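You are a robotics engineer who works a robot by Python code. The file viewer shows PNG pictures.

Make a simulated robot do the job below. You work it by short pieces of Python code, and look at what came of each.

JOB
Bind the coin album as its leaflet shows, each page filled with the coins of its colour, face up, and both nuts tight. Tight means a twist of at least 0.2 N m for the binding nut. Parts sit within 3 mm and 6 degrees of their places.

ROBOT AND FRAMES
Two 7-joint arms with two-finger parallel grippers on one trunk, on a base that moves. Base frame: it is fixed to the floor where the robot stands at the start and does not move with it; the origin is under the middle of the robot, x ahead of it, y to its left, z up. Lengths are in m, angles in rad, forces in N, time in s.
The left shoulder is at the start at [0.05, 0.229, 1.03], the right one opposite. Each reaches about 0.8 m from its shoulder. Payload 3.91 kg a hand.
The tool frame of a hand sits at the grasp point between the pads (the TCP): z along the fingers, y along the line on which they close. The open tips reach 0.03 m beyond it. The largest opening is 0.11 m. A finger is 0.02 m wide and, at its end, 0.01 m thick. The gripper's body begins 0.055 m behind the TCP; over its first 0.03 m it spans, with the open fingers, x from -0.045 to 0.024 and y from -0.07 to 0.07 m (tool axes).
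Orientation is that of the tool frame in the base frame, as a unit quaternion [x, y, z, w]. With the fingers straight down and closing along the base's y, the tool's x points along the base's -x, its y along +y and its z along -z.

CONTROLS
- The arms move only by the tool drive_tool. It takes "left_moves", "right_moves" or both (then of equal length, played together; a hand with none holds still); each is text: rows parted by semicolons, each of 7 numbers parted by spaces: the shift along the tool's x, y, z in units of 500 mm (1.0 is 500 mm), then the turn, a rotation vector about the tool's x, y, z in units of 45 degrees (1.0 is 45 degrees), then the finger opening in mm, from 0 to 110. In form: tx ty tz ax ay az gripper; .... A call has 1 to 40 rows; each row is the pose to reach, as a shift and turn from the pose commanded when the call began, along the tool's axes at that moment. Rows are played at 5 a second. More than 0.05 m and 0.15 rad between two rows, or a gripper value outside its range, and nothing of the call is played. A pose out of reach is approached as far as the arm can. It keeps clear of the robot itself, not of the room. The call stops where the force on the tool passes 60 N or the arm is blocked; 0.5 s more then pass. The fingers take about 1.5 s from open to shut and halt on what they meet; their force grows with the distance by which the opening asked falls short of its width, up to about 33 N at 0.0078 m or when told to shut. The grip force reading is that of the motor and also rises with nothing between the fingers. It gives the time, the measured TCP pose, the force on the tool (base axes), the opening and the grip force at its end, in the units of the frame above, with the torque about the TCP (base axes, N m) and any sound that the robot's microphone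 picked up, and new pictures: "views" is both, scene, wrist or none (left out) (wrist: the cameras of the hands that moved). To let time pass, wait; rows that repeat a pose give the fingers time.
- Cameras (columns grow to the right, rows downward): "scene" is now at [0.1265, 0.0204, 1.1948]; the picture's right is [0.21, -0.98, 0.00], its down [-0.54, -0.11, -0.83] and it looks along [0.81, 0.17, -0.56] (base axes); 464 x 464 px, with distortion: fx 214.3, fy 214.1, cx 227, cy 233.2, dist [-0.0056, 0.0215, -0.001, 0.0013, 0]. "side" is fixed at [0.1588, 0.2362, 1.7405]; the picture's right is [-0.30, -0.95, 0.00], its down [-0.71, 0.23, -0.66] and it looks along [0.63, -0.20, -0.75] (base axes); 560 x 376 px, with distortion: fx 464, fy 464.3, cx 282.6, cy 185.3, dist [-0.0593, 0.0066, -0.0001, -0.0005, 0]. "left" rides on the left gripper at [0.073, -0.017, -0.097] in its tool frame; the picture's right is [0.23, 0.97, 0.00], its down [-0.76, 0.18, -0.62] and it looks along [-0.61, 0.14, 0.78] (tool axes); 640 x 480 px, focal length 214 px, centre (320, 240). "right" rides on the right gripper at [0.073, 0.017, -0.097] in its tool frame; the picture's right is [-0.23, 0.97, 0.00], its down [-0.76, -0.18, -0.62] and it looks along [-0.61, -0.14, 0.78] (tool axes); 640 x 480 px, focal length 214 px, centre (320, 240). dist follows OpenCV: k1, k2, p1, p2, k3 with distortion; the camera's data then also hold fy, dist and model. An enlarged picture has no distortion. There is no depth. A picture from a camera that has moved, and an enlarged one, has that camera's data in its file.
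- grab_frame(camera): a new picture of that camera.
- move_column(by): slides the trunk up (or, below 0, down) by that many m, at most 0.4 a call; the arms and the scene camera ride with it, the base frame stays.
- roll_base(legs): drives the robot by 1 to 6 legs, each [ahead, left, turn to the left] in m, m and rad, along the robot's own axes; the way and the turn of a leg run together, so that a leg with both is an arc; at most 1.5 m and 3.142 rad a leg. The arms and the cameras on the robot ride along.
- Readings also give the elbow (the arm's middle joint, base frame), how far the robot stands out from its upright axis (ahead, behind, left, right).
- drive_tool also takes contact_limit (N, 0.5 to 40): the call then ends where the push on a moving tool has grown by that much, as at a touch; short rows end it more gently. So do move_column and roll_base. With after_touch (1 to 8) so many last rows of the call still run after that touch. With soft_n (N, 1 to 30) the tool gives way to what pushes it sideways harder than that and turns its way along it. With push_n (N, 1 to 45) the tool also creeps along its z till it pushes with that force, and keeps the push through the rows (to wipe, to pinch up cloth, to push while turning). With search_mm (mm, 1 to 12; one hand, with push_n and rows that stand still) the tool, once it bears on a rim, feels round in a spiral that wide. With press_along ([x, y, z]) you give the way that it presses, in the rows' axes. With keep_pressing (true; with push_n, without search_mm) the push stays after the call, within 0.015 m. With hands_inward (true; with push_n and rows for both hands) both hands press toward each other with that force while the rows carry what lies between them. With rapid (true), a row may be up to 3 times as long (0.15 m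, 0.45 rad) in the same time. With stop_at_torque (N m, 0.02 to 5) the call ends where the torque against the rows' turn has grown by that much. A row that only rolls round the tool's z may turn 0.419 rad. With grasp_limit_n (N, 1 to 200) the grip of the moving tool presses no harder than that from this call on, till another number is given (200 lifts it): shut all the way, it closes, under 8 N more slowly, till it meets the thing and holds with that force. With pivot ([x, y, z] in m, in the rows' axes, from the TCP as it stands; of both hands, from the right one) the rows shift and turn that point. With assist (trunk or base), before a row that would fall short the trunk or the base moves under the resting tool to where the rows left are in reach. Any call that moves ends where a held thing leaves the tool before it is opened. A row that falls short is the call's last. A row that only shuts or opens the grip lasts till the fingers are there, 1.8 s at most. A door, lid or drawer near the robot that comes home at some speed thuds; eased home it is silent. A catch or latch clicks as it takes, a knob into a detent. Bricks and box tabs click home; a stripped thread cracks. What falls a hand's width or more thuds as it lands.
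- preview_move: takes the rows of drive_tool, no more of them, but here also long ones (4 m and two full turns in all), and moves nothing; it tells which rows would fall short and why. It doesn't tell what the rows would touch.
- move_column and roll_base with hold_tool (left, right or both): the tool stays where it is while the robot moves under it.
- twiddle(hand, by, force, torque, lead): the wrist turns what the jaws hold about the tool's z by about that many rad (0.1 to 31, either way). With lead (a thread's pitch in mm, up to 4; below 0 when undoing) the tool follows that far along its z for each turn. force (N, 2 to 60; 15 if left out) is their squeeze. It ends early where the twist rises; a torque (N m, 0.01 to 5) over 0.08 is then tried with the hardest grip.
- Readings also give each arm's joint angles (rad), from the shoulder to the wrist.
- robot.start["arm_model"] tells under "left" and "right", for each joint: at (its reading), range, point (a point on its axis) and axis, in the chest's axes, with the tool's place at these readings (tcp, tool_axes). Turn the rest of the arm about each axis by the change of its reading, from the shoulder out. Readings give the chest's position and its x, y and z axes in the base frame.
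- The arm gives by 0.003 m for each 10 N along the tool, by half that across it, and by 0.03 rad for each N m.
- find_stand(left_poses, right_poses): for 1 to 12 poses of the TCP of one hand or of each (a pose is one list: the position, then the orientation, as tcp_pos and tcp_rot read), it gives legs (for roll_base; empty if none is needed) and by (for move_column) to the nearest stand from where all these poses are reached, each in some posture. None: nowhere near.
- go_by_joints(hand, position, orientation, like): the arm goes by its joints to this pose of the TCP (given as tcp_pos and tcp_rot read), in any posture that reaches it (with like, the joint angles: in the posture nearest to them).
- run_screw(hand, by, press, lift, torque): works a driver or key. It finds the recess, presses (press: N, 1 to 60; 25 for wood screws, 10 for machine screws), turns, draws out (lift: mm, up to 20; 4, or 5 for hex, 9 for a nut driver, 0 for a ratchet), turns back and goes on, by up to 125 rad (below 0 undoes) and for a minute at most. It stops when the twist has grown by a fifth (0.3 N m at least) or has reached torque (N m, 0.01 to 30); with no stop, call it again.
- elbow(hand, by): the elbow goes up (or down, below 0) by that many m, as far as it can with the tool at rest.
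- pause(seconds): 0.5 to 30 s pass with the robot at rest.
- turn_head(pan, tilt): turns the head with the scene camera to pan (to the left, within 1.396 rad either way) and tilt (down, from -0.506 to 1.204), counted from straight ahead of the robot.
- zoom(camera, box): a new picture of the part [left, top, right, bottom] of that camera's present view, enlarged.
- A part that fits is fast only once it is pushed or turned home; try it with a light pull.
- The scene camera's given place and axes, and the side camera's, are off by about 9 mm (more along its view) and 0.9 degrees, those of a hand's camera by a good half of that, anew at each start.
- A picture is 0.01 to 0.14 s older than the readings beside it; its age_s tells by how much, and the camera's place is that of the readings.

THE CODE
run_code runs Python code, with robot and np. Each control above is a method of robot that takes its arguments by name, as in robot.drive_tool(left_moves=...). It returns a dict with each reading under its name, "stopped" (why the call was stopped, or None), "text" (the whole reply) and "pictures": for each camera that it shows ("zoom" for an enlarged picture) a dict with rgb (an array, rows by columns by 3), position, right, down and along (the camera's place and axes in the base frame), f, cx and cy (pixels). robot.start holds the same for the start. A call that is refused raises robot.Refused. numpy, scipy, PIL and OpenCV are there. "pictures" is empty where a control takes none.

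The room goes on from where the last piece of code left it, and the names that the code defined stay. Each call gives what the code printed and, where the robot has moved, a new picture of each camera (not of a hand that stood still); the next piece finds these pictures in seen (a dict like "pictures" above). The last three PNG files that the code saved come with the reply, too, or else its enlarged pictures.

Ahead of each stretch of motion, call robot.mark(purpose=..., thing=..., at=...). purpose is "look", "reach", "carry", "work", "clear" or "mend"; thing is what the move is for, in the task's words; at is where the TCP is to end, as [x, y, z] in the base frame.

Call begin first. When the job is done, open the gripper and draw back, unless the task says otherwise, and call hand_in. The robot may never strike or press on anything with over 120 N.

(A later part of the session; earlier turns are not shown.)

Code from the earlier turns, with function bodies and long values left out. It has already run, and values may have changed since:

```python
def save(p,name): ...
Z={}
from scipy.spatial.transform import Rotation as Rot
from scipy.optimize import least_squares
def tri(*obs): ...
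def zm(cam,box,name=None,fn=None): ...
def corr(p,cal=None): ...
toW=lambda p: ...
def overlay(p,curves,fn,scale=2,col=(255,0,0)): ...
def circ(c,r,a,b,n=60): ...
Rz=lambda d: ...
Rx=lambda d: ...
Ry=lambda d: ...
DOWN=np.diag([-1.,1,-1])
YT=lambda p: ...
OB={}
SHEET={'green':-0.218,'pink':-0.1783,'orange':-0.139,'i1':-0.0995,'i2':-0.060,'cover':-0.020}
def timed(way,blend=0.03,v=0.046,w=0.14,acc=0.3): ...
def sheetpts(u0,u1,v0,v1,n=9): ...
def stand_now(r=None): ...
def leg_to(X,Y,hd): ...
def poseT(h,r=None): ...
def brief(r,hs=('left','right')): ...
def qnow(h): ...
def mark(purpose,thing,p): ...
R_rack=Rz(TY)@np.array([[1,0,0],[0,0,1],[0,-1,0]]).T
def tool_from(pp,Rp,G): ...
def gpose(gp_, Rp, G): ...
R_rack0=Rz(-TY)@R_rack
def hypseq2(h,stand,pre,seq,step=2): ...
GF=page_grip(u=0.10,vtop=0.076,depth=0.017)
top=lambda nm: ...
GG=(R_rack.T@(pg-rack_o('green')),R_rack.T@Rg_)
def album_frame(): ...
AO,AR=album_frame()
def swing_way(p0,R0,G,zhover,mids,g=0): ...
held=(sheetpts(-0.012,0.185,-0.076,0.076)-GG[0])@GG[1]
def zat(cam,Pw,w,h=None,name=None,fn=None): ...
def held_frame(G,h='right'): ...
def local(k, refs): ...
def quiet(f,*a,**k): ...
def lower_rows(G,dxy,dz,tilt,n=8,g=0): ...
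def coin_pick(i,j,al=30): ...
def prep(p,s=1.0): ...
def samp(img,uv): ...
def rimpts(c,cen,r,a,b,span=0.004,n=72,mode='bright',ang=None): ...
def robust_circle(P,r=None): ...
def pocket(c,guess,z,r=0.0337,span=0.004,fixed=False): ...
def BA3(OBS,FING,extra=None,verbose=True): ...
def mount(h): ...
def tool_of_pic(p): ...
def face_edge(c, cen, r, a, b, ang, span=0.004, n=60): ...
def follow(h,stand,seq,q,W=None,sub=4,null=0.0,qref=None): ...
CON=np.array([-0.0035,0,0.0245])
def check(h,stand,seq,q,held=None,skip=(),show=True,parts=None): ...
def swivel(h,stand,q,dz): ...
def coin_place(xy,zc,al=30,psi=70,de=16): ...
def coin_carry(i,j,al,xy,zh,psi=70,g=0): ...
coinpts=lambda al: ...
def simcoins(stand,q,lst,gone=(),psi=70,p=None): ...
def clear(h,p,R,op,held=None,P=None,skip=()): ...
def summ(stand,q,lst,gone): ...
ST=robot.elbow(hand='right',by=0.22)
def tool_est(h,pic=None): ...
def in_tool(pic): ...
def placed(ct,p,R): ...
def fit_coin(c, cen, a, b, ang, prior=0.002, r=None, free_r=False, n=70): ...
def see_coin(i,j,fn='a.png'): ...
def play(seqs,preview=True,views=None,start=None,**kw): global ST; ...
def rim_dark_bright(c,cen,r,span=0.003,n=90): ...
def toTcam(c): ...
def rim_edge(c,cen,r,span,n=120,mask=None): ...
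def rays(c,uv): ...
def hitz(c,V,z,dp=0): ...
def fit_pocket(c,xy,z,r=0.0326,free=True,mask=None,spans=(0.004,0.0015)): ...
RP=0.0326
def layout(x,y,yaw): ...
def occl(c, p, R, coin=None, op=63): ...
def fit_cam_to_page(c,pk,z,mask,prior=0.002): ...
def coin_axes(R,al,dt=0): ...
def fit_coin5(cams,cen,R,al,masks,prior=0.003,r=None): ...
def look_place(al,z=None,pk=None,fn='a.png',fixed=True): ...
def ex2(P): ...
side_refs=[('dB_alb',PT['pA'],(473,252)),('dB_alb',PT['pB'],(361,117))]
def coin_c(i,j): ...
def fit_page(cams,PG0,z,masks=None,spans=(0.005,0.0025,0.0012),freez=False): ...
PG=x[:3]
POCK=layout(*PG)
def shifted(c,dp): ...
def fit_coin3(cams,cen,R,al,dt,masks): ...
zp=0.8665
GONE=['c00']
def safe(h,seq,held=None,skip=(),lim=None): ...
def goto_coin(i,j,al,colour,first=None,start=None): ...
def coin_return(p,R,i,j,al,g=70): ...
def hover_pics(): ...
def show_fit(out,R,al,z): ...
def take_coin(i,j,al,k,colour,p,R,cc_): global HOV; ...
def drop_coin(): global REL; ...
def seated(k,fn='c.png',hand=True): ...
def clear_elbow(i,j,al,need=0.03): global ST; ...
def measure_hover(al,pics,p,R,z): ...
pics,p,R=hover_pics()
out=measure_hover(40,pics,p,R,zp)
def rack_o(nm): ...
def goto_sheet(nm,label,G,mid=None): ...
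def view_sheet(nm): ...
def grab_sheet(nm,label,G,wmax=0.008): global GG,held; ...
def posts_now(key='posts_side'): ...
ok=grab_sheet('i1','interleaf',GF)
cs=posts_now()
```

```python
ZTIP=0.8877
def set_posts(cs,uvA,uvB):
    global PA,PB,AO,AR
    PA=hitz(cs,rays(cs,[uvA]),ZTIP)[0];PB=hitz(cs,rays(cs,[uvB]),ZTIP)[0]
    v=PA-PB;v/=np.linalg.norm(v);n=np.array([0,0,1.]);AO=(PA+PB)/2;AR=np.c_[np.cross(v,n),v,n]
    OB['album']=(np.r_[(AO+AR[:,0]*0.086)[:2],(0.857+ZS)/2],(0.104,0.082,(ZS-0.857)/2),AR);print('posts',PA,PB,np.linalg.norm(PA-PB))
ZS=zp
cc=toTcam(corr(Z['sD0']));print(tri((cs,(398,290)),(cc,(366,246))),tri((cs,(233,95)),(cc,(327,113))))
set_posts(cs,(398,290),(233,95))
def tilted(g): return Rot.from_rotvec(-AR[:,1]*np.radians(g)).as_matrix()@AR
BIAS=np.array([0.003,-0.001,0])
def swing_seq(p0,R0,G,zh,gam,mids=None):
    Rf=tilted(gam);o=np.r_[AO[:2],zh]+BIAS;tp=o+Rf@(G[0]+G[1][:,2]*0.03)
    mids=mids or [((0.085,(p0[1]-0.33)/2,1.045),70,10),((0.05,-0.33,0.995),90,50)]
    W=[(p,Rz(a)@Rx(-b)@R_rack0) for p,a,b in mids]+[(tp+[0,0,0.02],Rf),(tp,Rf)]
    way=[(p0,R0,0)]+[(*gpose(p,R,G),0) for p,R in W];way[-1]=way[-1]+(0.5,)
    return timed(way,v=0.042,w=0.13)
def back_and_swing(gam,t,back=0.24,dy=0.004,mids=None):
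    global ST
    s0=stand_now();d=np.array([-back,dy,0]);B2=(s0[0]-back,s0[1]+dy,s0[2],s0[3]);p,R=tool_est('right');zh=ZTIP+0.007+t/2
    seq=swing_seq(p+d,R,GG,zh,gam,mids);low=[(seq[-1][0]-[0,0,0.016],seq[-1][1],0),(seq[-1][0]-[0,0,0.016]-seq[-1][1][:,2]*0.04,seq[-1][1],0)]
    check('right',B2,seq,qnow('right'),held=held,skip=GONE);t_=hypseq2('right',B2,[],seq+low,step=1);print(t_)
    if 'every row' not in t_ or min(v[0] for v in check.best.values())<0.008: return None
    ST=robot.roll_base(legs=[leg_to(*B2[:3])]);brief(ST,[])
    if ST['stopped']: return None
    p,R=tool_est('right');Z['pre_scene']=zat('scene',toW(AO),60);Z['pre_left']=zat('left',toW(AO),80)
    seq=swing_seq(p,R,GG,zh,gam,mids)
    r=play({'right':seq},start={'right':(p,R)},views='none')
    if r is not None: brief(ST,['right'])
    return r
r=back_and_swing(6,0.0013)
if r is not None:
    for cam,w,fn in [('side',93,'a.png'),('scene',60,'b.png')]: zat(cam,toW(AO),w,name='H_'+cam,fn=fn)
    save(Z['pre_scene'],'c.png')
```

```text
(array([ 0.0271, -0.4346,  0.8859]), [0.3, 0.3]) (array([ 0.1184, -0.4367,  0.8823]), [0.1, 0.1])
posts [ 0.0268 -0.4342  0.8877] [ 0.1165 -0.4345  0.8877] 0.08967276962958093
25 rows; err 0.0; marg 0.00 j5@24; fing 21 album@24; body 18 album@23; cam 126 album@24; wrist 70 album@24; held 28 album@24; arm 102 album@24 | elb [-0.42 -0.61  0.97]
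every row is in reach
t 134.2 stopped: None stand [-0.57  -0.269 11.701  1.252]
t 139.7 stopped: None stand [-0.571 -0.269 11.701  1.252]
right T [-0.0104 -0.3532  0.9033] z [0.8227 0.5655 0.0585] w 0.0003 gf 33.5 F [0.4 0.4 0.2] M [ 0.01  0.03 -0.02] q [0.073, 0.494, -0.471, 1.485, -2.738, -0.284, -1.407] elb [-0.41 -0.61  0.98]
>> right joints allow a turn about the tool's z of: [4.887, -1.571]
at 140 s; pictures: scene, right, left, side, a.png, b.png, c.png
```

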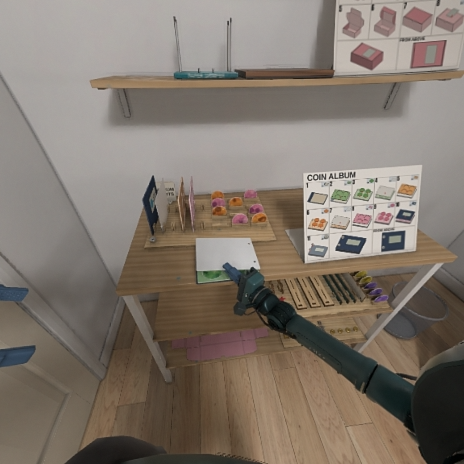

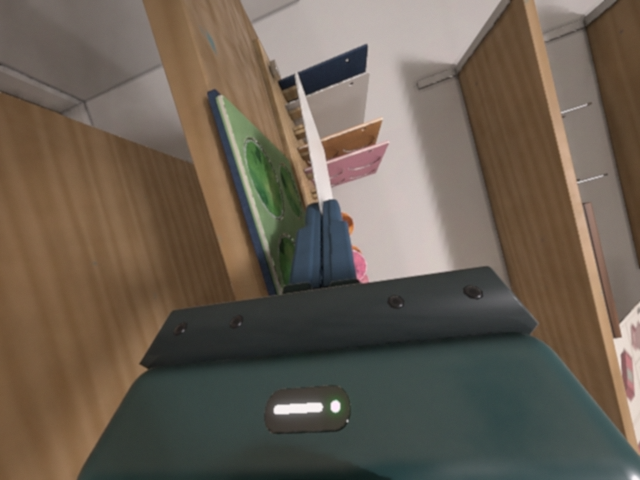

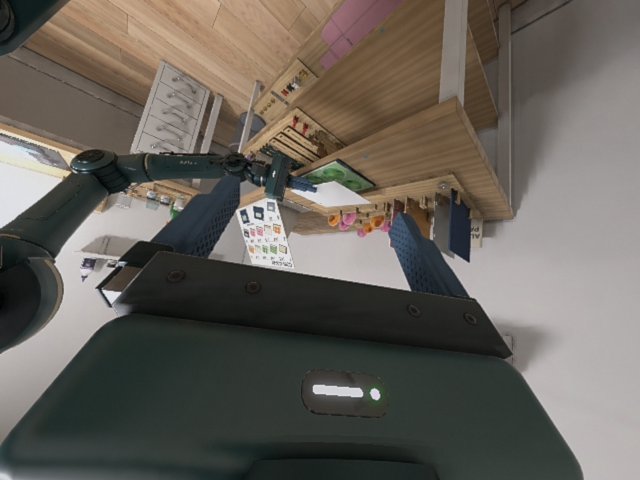

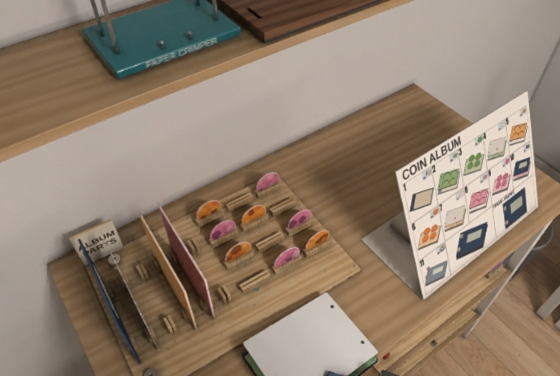

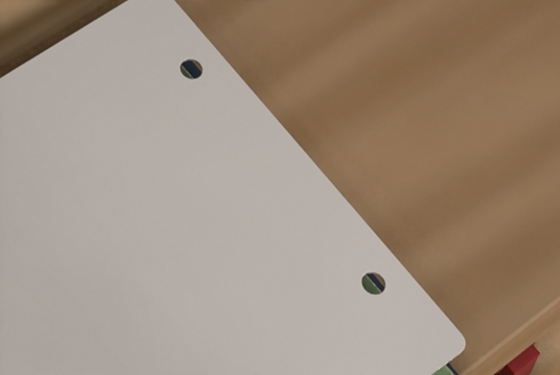

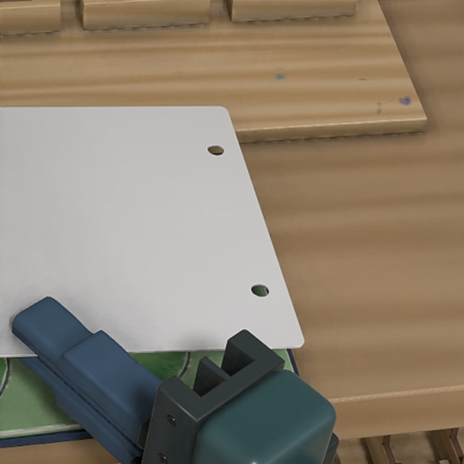

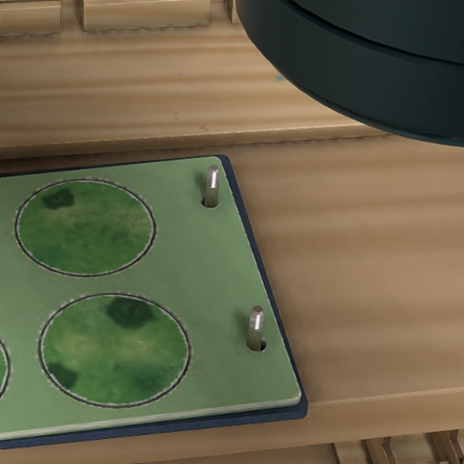

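```python
def reg(c,refs):
    # shift camera c sideways so that the reference points fall on their pixels
    ds=[]
    for cc_,P,uv in refs:
        v=rays(cc_,[uv])[0];v/=np.linalg.norm(v);w=P-cc_['position'];ds.append(w-v*(v@w))
    return shifted(c,np.mean(ds,0)),np.round(np.array(ds)*1000,1)
def holes(sA,sB,hA,hB,tA,tB,left=None):
    cs=toTcam(quiet(local,'H_side',side_refs));Z['pre_scene']['cam']='scene';c0=toTcam(corr(Z['pre_scene']));ch=toTcam(corr(Z['H_scene']));ch['position']=c0['position']
    ch,d=reg(ch,[(c0,PA,tA),(c0,PB,tB)]);print('head fix',d.tolist(),'axes differ',np.round(np.linalg.norm(ch['along']-c0['along']),4))
    for a in('right','down','along'): ch[a]=c0[a]
    HA,eA=tri((cs,sA),(ch,hA));HB,eB=tri((cs,sB),(ch,hB));print('A',HA,eA,'B',HB,eB,'span',np.linalg.norm(HA-HB))
    d=((PA-HA)+(PB-HB))/2;yaw=np.degrees(np.arctan2((PB-PA)[1],(PB-PA)[0])-np.arctan2((HB-HA)[1],(HB-HA)[0]))
    o,Rp=held_frame(GG);print('offset mm',np.round(d*1000,1),'yaw',round(yaw,2),'model',o)
    return (HA+HB)/2,d,yaw
Hm,d,yaw=holes((373.5,283),(191,68.5),(259.5,290),(215.5,150),(257,309),(213.5,168.5))
```

```text
head fix [[0.2, 0.4, 0.0], [0.4, 0.5, 0.3]] axes differ 0.0004
A [ 0.0279 -0.4345  0.8982] [0.1, 0.1] B [ 0.1178 -0.435   0.8977] [0.1, 0.1] span 0.08987362927902168
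offset mm [ -1.1   0.4 -10.3] yaw 0.15 model [ 0.0727 -0.4361  0.8949]
at 140 s; pictures: none, as the robot has not moved
```

```python
def lower_sheet(Hm,d,yaw,ztcp,tilt,n=7):
    p,R=poseT('right');rows=[]
    def at(s,dz):
        Rr=Rot.from_rotvec(-AR[:,1]*np.radians(tilt)*s).as_matrix()@Rz(yaw*min(1,s*4))
        return Hm+Rr@(p-Hm)+np.r_[d[:2]*min(1,s*4),-dz*s],Rr@R
    dz=at(1,0)[0][2]-ztcp
    rows=[(*at(s,dz),0) for s in np.linspace(0,1,n+1)[1:]];print('holes go down by',round(dz*1000,1),'to',round(Hm[2]-dz,4))
    r=play({'right':rows},contact_limit=4,views='none');brief(ST,['right'])
    zat('side',toW(AO),93,name='L_side',fn='a.png');zat('left',toW(AO+0.05*AR[:,0]),100,fn='b.png');return r
r=lower_sheet(Hm,d,yaw,ZS+0.0195,2)
```

```text
holes go down by 20.1 to 0.8778
t 141.5 stopped: None stand [-0.573 -0.268 11.701  1.251]
right T [-0.0117 -0.3527  0.8864] z [0.8214 0.5651 0.0777] w 0.0003 gf 33.1 F [-1.   0.5  0.3] M [-0.01  0.03  0.03] q [0.138, 0.546, -0.625, 1.403, -2.47, -0.415, -1.571] elb [-0.39 -0.62  0.98]
>> right joints allow a turn about the tool's z of: [4.887, -1.571]
at 142 s; pictures: scene, right, side, a.png, b.png
```

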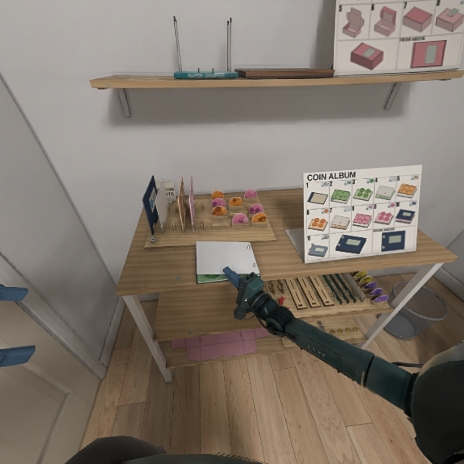

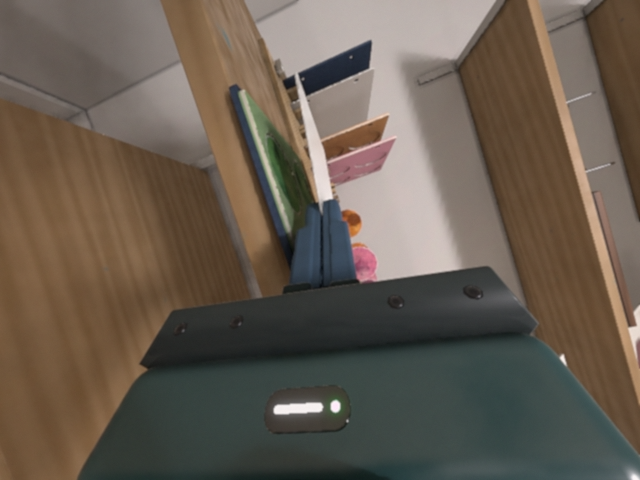

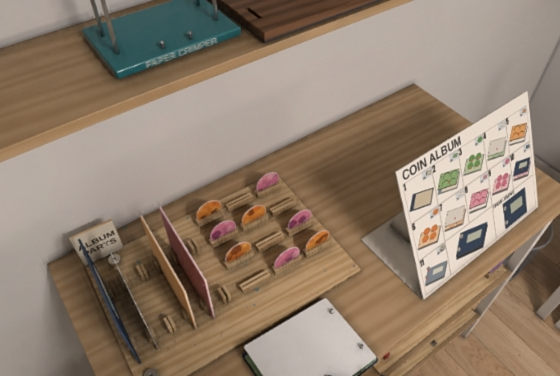

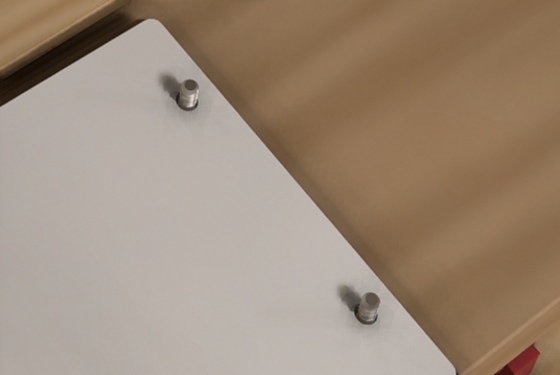

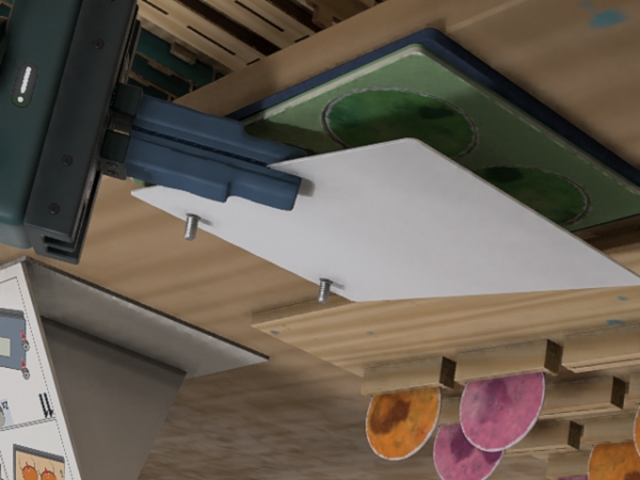

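```python
def release_rows(t):
    p,R=poseT('right');z=R[:,2].copy();z[2]=0;z/=np.linalg.norm(z);up=np.array([0,0,1.]);g=t*1000+11
    p1=p+up*0.005
    rel=[(p+up*0.0028,R,0),(p1,R,g),(p1,R,g)]
    return rel,p1,R,z,g
def release_to_sheet(t,nm,G,label,step):
    rel,p1,R,z,g=release_rows(t)
    gp,Rp=tool_from(rack_o(nm),R_rack,G);pre=gp-Rp[:,2]*0.05-step
    Gt=G
    m1=gpose((0.0,-0.35,0.97),Rz(90)@Rx(-55)@R_rack0,G);m2=gpose((0.05,(pre[1]-0.33)/2,1.035),Rz(68)@Rx(-10)@R_rack0,G)
    way=[(p1,R,g),(p1-z*0.045,R,g,0.6),(*m1,g),(*m2,26),(pre,Rp,26)]
    seq=rel+timed(way,blend=0.02)
    seq=[(p_,R_,g_ if (g_==0 or g_<=g+1e-6) else 26) for p_,R_,g_ in seq]
    if not safe('right',seq[6:],lim={'fing':-1,'body':0.005}): return None
    mark('clear',label,pre);r=play({'right':seq},views='none')
    if r is not None: brief(ST,['right'])
    return r
STEPV=np.array([0.24,-0.004,0])
r=release_to_sheet(0.0013,'orange',GF,'interleaf',STEPV)
zm('side',[225,285,385,376],None,'a.png');zat('left',toW(AO+0.08*AR[:,0]),100,fn='b.png')
```

```text
21 rows; err 0.1; marg 0.00 j5@17; fing 37 album@0; body 59 album@0; cam 169 album@0; wrist 113 album@0; arm 147 album@0 | elb [-0.2  -0.42  1.12]
t 147.3 stopped: None stand [-0.573 -0.268 11.701  1.253]
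right T [ 0.0722 -0.1966  1.0672] z [ 0.5736 -0.0242 -0.8188] w 0.0262 gf 0.1 F [-0.5 -0.5 -0.1] M [ 0.    0.   -0.02] q [1.152, 0.087, -0.937, 1.187, -2.749, 1.587, 1.002] elb [-0.19 -0.43  1.14]
>> right joints allow a turn about the tool's z of: [2.094, -4.363]
at 147 s; pictures: scene, right, side, a.png, b.png
```

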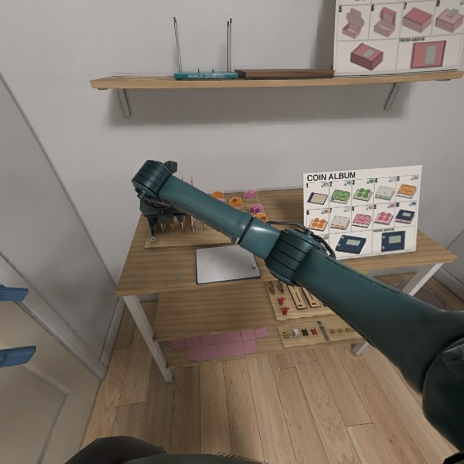

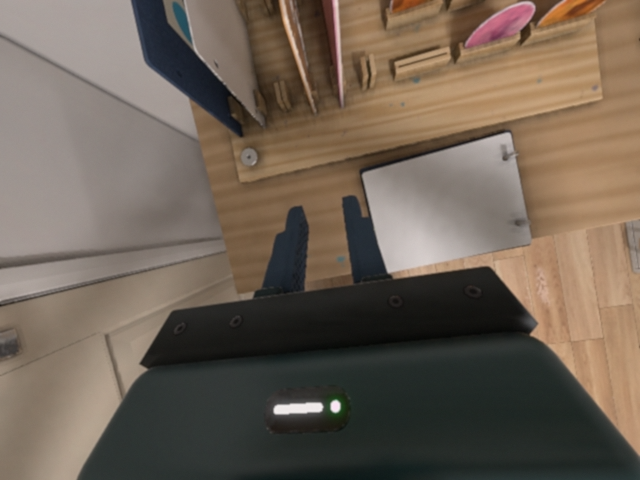

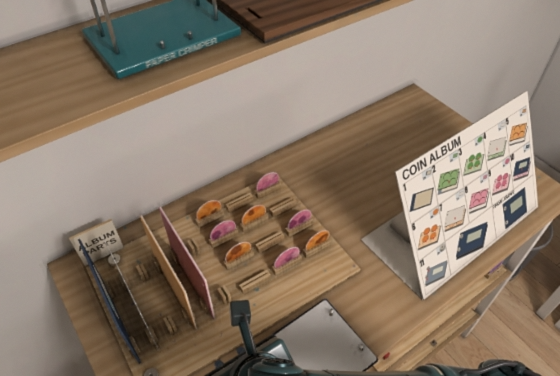

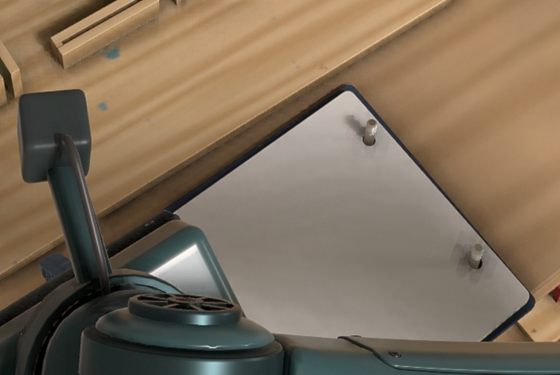

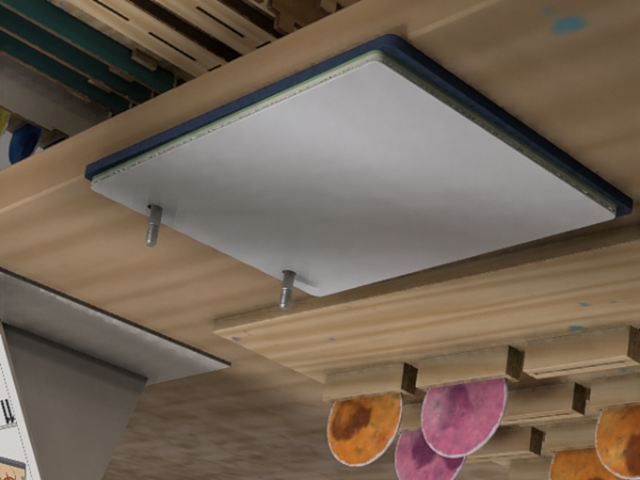

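```python
ZS=zp+0.0013
def forward(label,nm=None,X=-0.331,Y=-0.272,hd=11.6):
    global ST
    ST=robot.roll_base(legs=[leg_to(X,Y,hd)]);brief(ST,['right'])
    if nm: view_sheet(nm)
mark('reach','orange page',tool_from(rack_o('orange'),R_rack,GF)[0])
forward('orange page','orange')
cs=posts_now();save(Z['posts_side'],'b.png')
```

```text
t 149.4 stopped: None stand [-0.333 -0.272 11.932  1.254]
right T [ 0.3129 -0.1982  1.0679] z [ 0.5723 -0.0202 -0.8198] w 0.0262 gf 0.0 F [ 0.  -0.2  0.4] M [0.01 0.01 0.01] q [1.152, 0.087, -0.935, 1.187, -2.749, 1.587, 1.0] elb [ 0.05 -0.43  1.14]
at 149 s; pictures: scene, right, left, side, a.png, b.png
```

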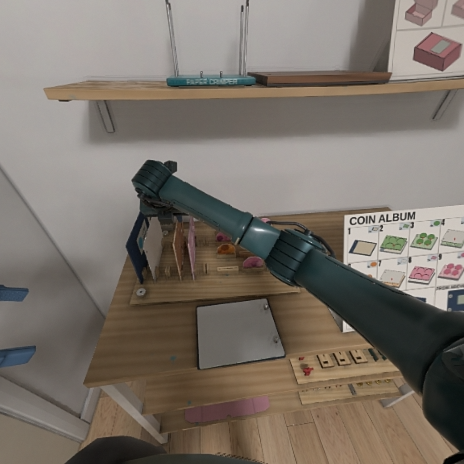

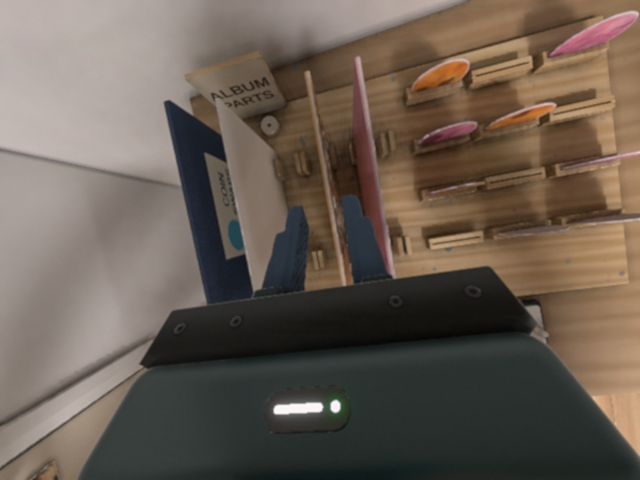

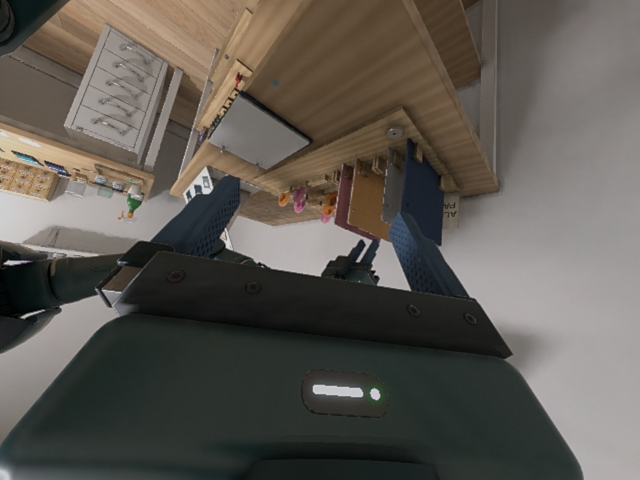

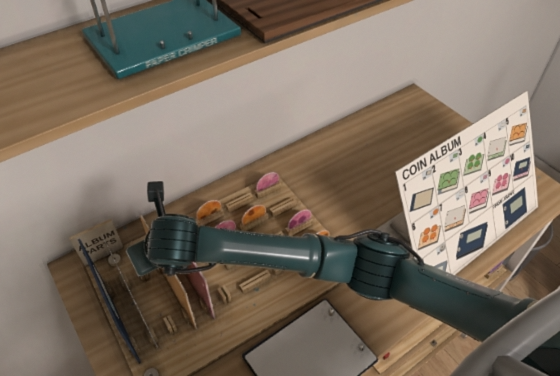

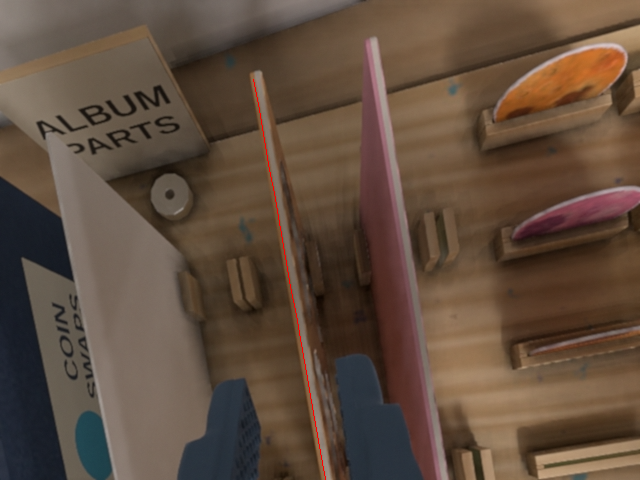

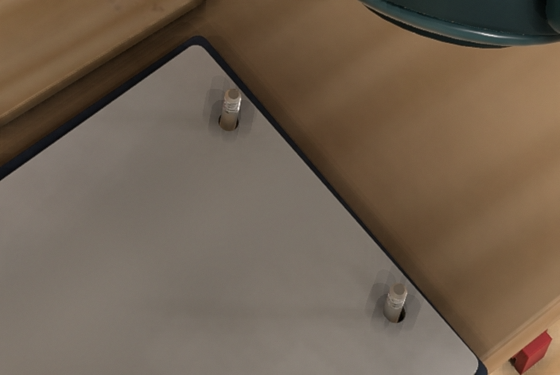

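```python
Z['rN2b']=Z['sheetpic']
set_posts(cs,(399,289),(233,94))
BIAS=np.array([0.002,-0.0006,-0.002])
def hover_views():
    for cam,w,fn in [('side',93,'a.png'),('scene',60,'b.png')]: zat(cam,toW(AO),w,name='H_'+cam,fn=fn)
    save(Z['pre_scene'],'c.png')
if grab_sheet('orange','orange page',GF):
    r=back_and_swing(6,0.0042)
    if r is not None: hover_views()
```

```text
posts [ 0.0269 -0.4347  0.8877] [ 0.1168 -0.4348  0.8877] 0.08991500747984874
grip 0.0032 32.9 [0.1, -1.6, -0.2] None
t 152.6 stopped: None stand [-0.332 -0.272 11.94   1.253]
right T [ 0.3395 -0.2022  1.0754] z [ 0.5741 -0.0187 -0.8186] w 0.0032 gf 32.4 F [ 1.  -0.9 -0.2] M [-0.01 -0.01 -0.02] q [1.326, 0.127, -1.173, 1.044, -2.503, 1.449, 1.059] elb [ 0.06 -0.45  1.18]
>> right joints allow a turn about the tool's z of: [2.094, -4.189]
25 rows; err 0.0; marg 0.00 j5@24; fing 19 album@24; body 19 album@23; cam 126 album@24; wrist 70 album@24; held 26 album@24; arm 102 album@24 | elb [-0.42 -0.61  0.98]
every row is in reach
t 154.8 stopped: None stand [-0.573 -0.269 11.94   1.252]
t 160.3 stopped: None stand [-0.574 -0.269 11.937  1.252]
right T [-0.011  -0.3506  0.9045] z [0.8194 0.57   0.061 ] w 0.0032 gf 33.1 F [-0.4  0.6 -0.3] M [-0.04  0.04 -0.01] q [0.073, 0.485, -0.464, 1.48, -2.763, -0.284, -1.382] elb [-0.42 -0.61  0.98]
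>> right joints allow a turn about the tool's z of: [4.887, -1.571]
at 160 s; pictures: scene, right, left, side, a.png, b.png, c.png
```

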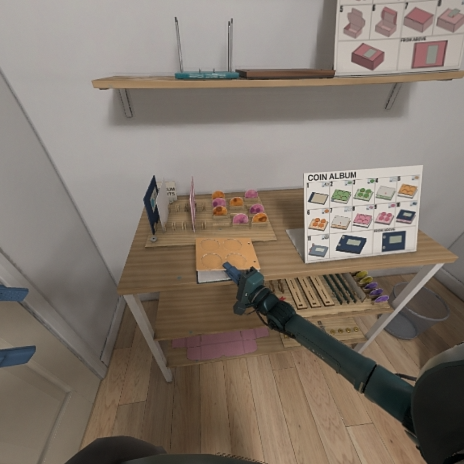

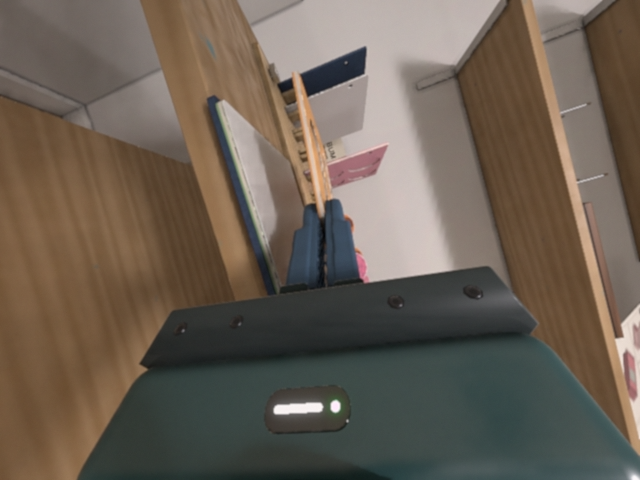

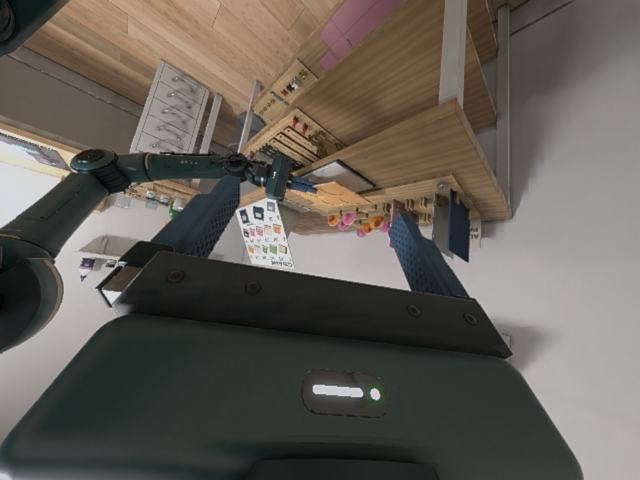

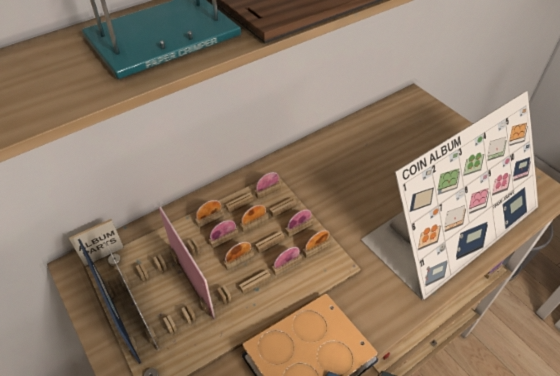

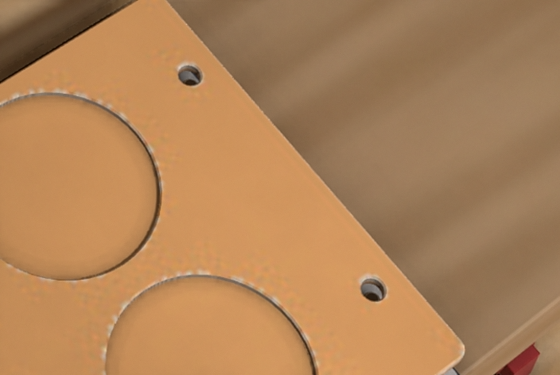

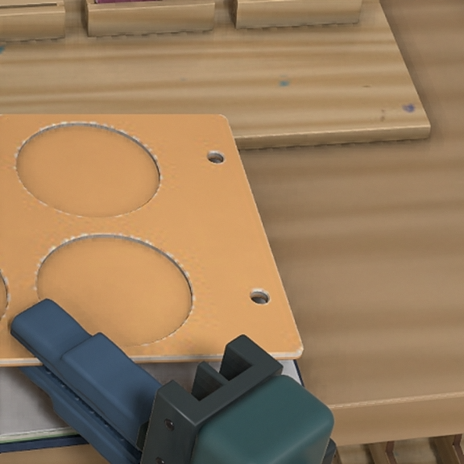

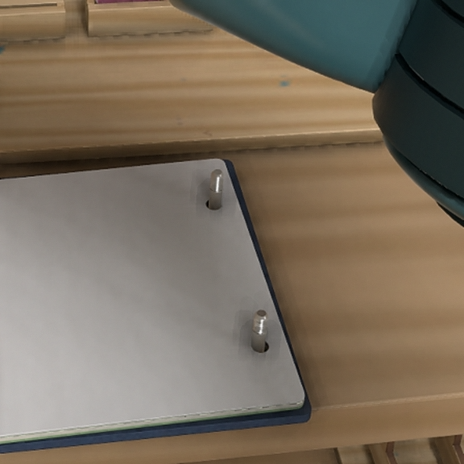

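```python
Hm,d,yaw=holes((372.5,289),(189.5,74.5),(260,296),(215.5,156.5),(261,313),(217.5,172.5))
if np.linalg.norm(d[:2])<0.005 and abs(yaw)<1.5: r=lower_sheet(Hm,d,yaw,ZS+0.0205,1)
```

```text
head fix [[-0.0, 0.3, -0.1], [0.2, 0.5, 0.1]] axes differ 0.0003
A [ 0.0266 -0.433   0.8986] [0.3, 0.3] B [ 0.1162 -0.433   0.8981] [0.1, 0.1] span 0.0896605756327963
offset mm [  0.5  -1.8 -10.6] yaw 0.03 model [ 0.0726 -0.4329  0.8954]
holes go down by 17.6 to 0.8807
t 162.1 stopped: None stand [-0.575 -0.271 11.94   1.252]
right T [-0.0107 -0.3542  0.8886] z [0.8195 0.5695 0.0645] w 0.0032 gf 33.1 F [-1.1  0.8 -0.5] M [-0.    0.02  0.04] q [0.138, 0.555, -0.614, 1.414, -2.482, -0.391, -1.566] elb [-0.4  -0.62  0.99]
>> right joints allow a turn about the tool's z of: [4.887, -1.571]
at 162 s; pictures: scene, right, side, a.png, b.png
```

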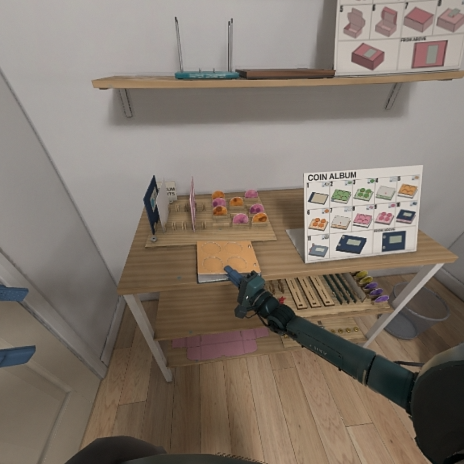

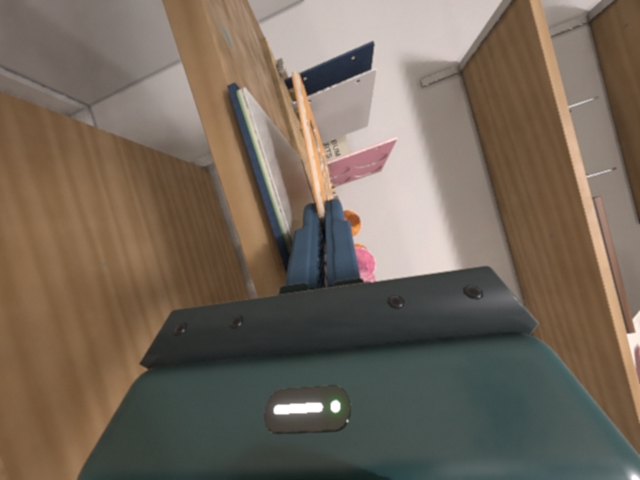

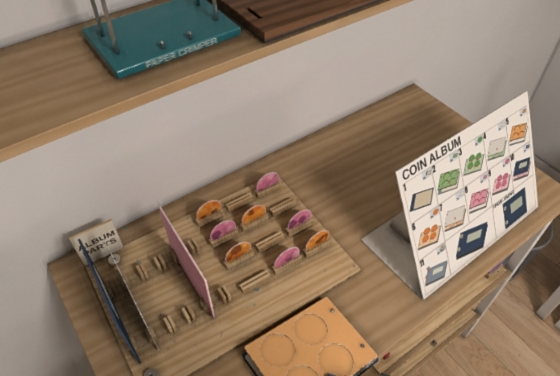

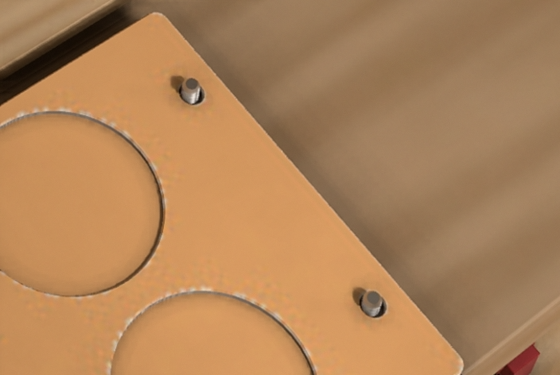

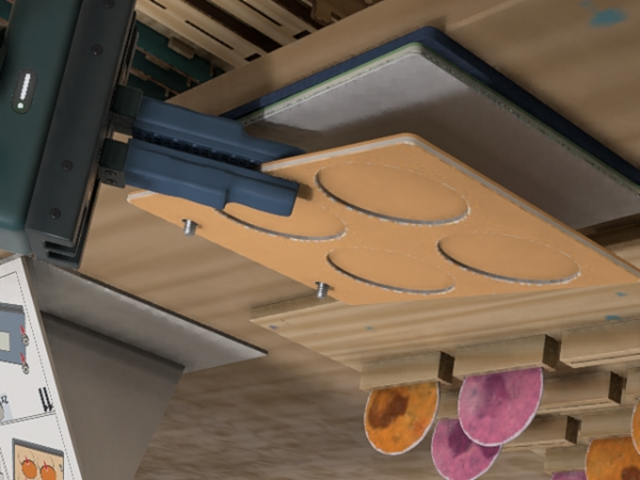

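```python
def release_to_coin(t,i,j,al,label,step):
    rel,p1,R,z,g=release_rows(t);up=np.array([0,0,1.])
    cp,cR=coin_pick(i,j,al);pre=cp-cR[:,2]*0.06-step
    way=[(p1,R,g),(p1-z*0.042,R,g,0.7),(p1-z*0.055+up*0.05,Rot.from_rotvec(Rot.from_matrix(cR@R.T).as_rotvec()*0.15).as_matrix()@R,g+1),(pre+[-0.02,0,0.02],cR,70),(pre,cR,70)]
    seq=rel+timed(way,blend=0.02)
    seq=[(p_,R_,g_ if g_<=g+1e-6 else (g if g_<g+1.01 else 70)) for p_,R_,g_ in seq]
    if not safe('right',seq[6:],lim={'fing':-1,'body':0.005}): return None
    mark('clear',label,pre);r=play({'right':seq},views='none')
    if r is not None: brief(ST,['right'])
    return r
r=release_to_coin(0.0042,1,0,30,'orange page',STEPV)
zm('side',[225,285,385,376],None,'a.png');zat('left',toW(AO+0.08*AR[:,0]),100,fn='b.png')
```

```text
14 rows; err 0.0; marg 0.21 j5@13; fing 34 album@1; body 66 album@0; cam 142 album@13; wrist 133 album@0; arm 167 album@0 | elb [-0.24 -0.57  1.08]
t 166.6 stopped: None stand [-0.575 -0.271 11.937  1.252]
right T [ 0.0478 -0.3458  0.97  ] z [ 0.4979 -0.018  -0.8671] w 0.0701 gf 0.0 F [-0.6  0.1  0. ] M [-0.04  0.03 -0.01] q [0.871, 0.511, -0.895, 1.52, -2.625, 1.475, -2.178] elb [-0.23 -0.57  1.08]
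>> right joints allow a turn about the tool's z of: [5.411, -1.047]
at 167 s; pictures: scene, right, side, a.png, b.png
```

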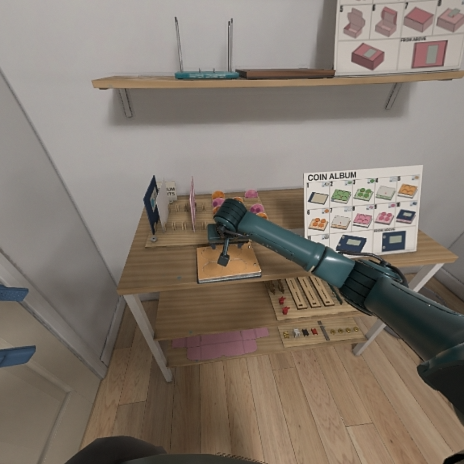

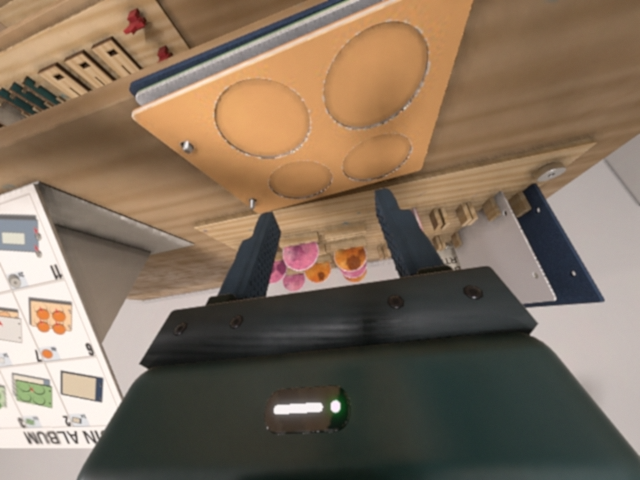

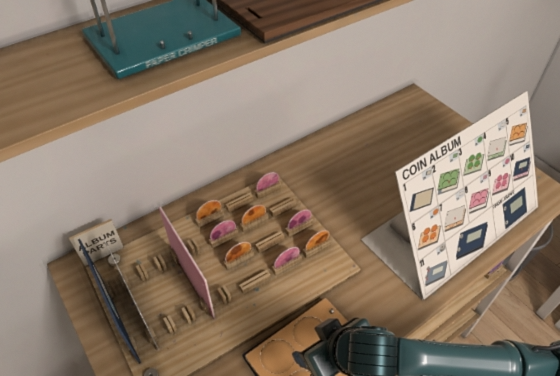

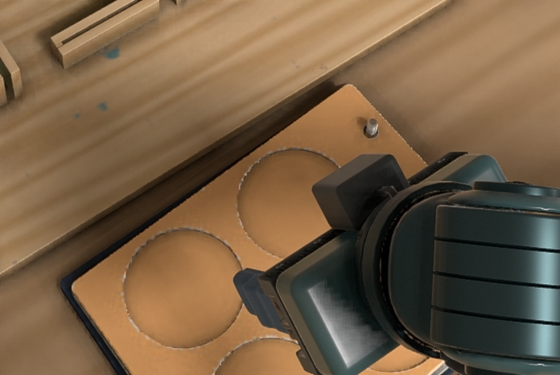

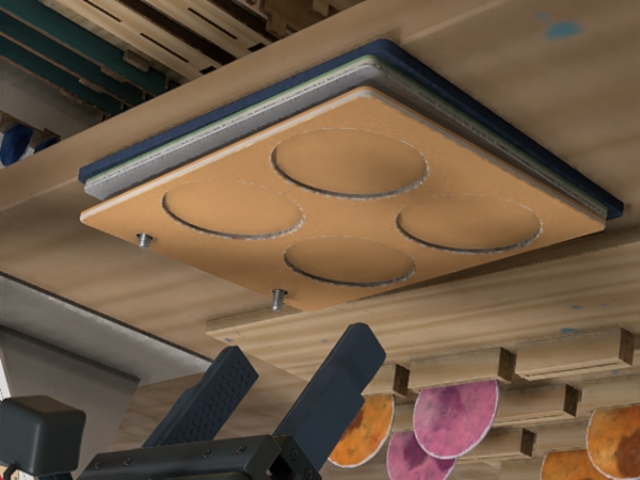

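```python
def press_page(zfinal,label,R=None,limit=6,frac=0.35):
    p,R0_=tool_est('right');R=Ry(-22)@DOWN if R is None else R
    pt=PA+(PB-PA)*frac+AR[:,0]*0.002;c=R@np.array([0.01,0,0.03])
    at=lambda z:np.r_[pt[:2],z]-c
    mark('mend',label,at(zfinal+0.001))
    seq=timed([(p,R0_,4),(at(0.91),R,4),(at(0.890),R,4,0.5)],blend=0.01)
    r=play({'right':seq},start={'right':(p,R0_)},views='none')
    if r is None: return None
    print('w',ST['right_gripper_width'])
    r=play({'right':[(at(z),R,4) for z in np.linspace(0.886,zfinal-0.001,6)]},start={'right':(at(0.890),R)},contact_limit=limit,views='none');brief(ST,['right'])
    p,R=tool_est('right');print('corner z',(p+c)[2]);zat('left',toW(AO+0.08*AR[:,0]),100,fn='b.png');zat('scene',toW(AO+0.06*AR[:,0]),80,fn='a.png')
    return r
r=press_page(ZS+0.0042,'orange page')
```

```text
w 0.0033
t 169.9 stopped: stopped in row 6 (right hand): the force on the tool changed by as much as was asked; the commanded pose now lies on the row's line, as far along as the tool got stand [-0.575 -0.271 11.94   1.252]
right T [ 0.0563 -0.4338  0.9084] z [ 0.3775 -0.0022 -0.926 ] w 0.0033 gf 0.1 F [0.8 0.1 0.5] M [-0.01  0.01 -0.02] q [0.81, 0.66, -0.874, 1.384, -2.426, 1.316, -2.4] elb [-0.25 -0.62  1.09]
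>> right joints allow a turn about the tool's z of: [5.76, -0.698]
>> stopped in row 6 (right hand): the force on the tool changed by as much as was asked; the commanded pose now lies on the row's line, as far along as the tool got
corner z 0.8779477163013238
at 170 s; pictures: scene, right, side, b.png, a.png
```

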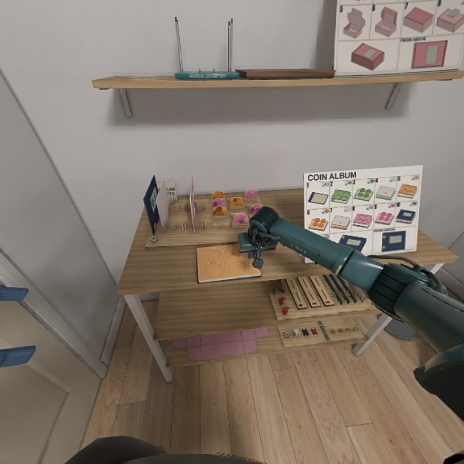

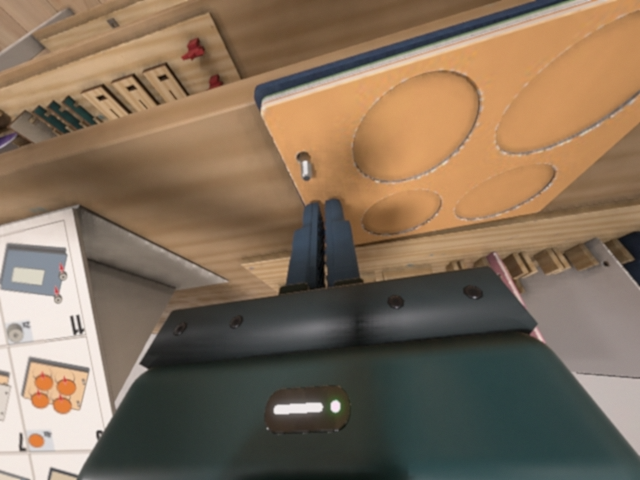

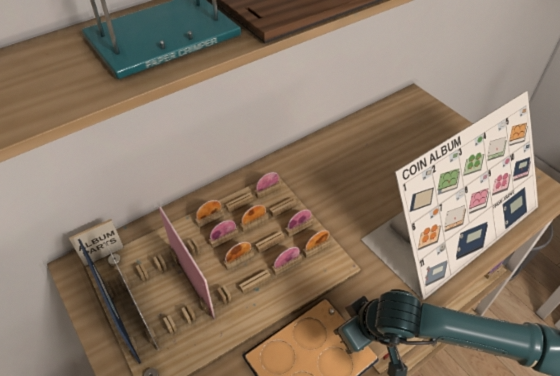

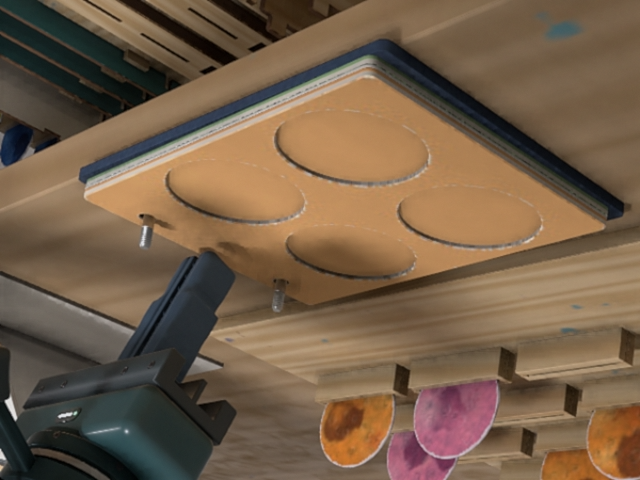

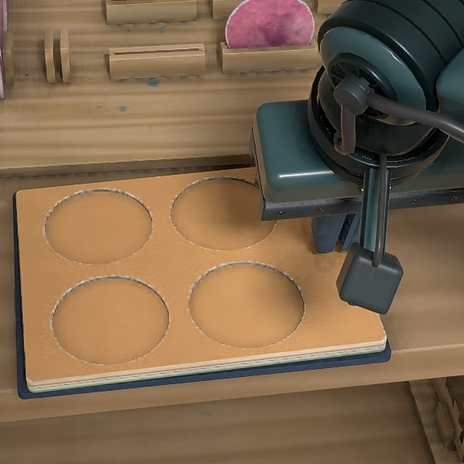

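```python
def page_cams():
    tc=toW(np.r_[PG[:2],zp]);out=[]
    for cam,w in (('side',150),('scene',100 if stand_now()[0]>-0.45 else 75),('left',130 if stand_now()[0]>-0.45 else 100)):
        k='pg_'+cam;zat(cam,tc,w,name=k);out.append(toTcam(quiet(local,k,side_refs)) if cam=='side' else toTcam(corr(Z[k])))
    return out
def pocket3d(cams,xy,z,masks):
    x=np.r_[xy,z]
    for sp in (0.005,0.0025,0.0012):
        V=[rays(c,rim_edge(c,x,RP,sp,mask=m)) for c,m in zip(cams,masks)]
        f=lambda y:np.concatenate([(np.linalg.norm(hitz(c,v,y[2])[:,:2]-y[:2],axis=1)-RP)/0.0003 for c,v in zip(cams,V)])
        x=least_squares(f,x,loss='cauchy',x_scale=0.001).x
    return np.round(np.r_[x,np.sum(np.abs(f(x))<2)],4)
cams=page_cams();p,R=tool_est('right');ms=[occl(c,p,R,op=4) for c in cams]
for k in range(4): print(k,pocket3d(cams,POCK[k],0.872,ms))
save(Z['pg_side'],'a.png');zat('left',toW([0.0,-0.28,0.867]),45,fn='b.png')
```

```text
0 [  0.107   -0.3729   0.8739 190.    ]
1 [  0.1056  -0.2956   0.8734 226.    ]
2 [  0.0314  -0.3747   0.8732 135.    ]
3 [  0.0289  -0.2978   0.8731 155.    ]
at 170 s; pictures: a.png, b.png
```

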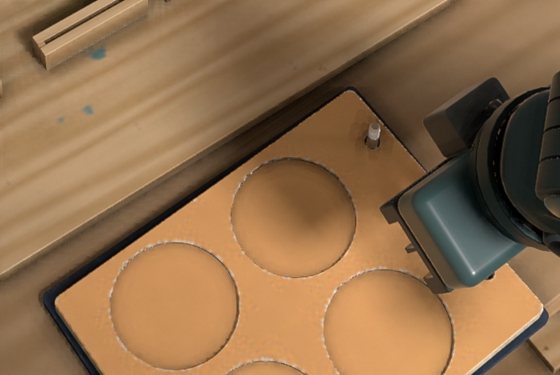

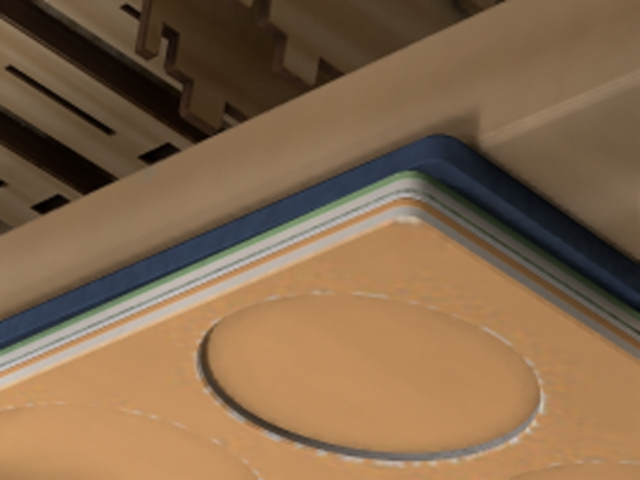

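```python
zp=0.8724;ZS=zp
p,R=tool_est('right');cp,cR=coin_pick(1,0,30);pre=cp-cR[:,2]*0.06-STEPV
mark('reach','orange coin',cp)
seq=timed([(p,R,4),(p+[0,0,0.035],R,4),(pre,cR,4)],blend=0.015);seq=[(a,b,4 if i<2 else 70) for i,(a,b,g) in enumerate(seq)]
r=play({'right':seq},start={'right':(p,R)},views='none')
ST=robot.elbow(hand='right',by=0.23);brief(ST,['right'])
forward('orange coin')
cams=page_cams();p,R=tool_est('right');ms=[occl(c,p,R,op=70) for c in cams]
x,n_=fit_page(cams,PG,zp,ms,freez=True);print(x,n_)
x1,n_=fit_page(cams[:1],PG,zp,ms[:1]);print(x1,n_)
p,R,cc_,q=see_coin(1,0)
```

```text
t 174.0 stopped: None stand [-0.575 -0.269 11.932  1.252]
right T [ 0.0474 -0.3484  0.9694] z [ 0.5017 -0.0142 -0.8649] w 0.0693 gf 0.0 F [-0.9  0.9  0.9] M [-0.    0.02  0.  ] q [1.852, 0.445, -2.409, 1.534, -1.911, 0.763, -1.564] elb [-0.18 -0.54  1.32]
t 176.1 stopped: None stand [-0.338 -0.272 11.58   1.251]
right T [ 0.2838 -0.3547  0.9703] z [ 0.5018 -0.0152 -0.8649] w 0.0693 gf 0.1 F [ 0.2 -0.2  0. ] M [ 0.01 -0.   -0.03] q [1.85, 0.445, -2.405, 1.532, -1.911, 0.764, -1.566] elb [ 0.05 -0.55  1.32]
[ 0.0694 -0.3357  1.0874  0.8713] 800
[ 0.0688 -0.3354  1.1025  0.8724] 308
coin 1 0 offset mm [ 1.2 -0.3 -0.9] fit 0.61
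at 176 s; pictures: scene, right, left, side, a.png
```

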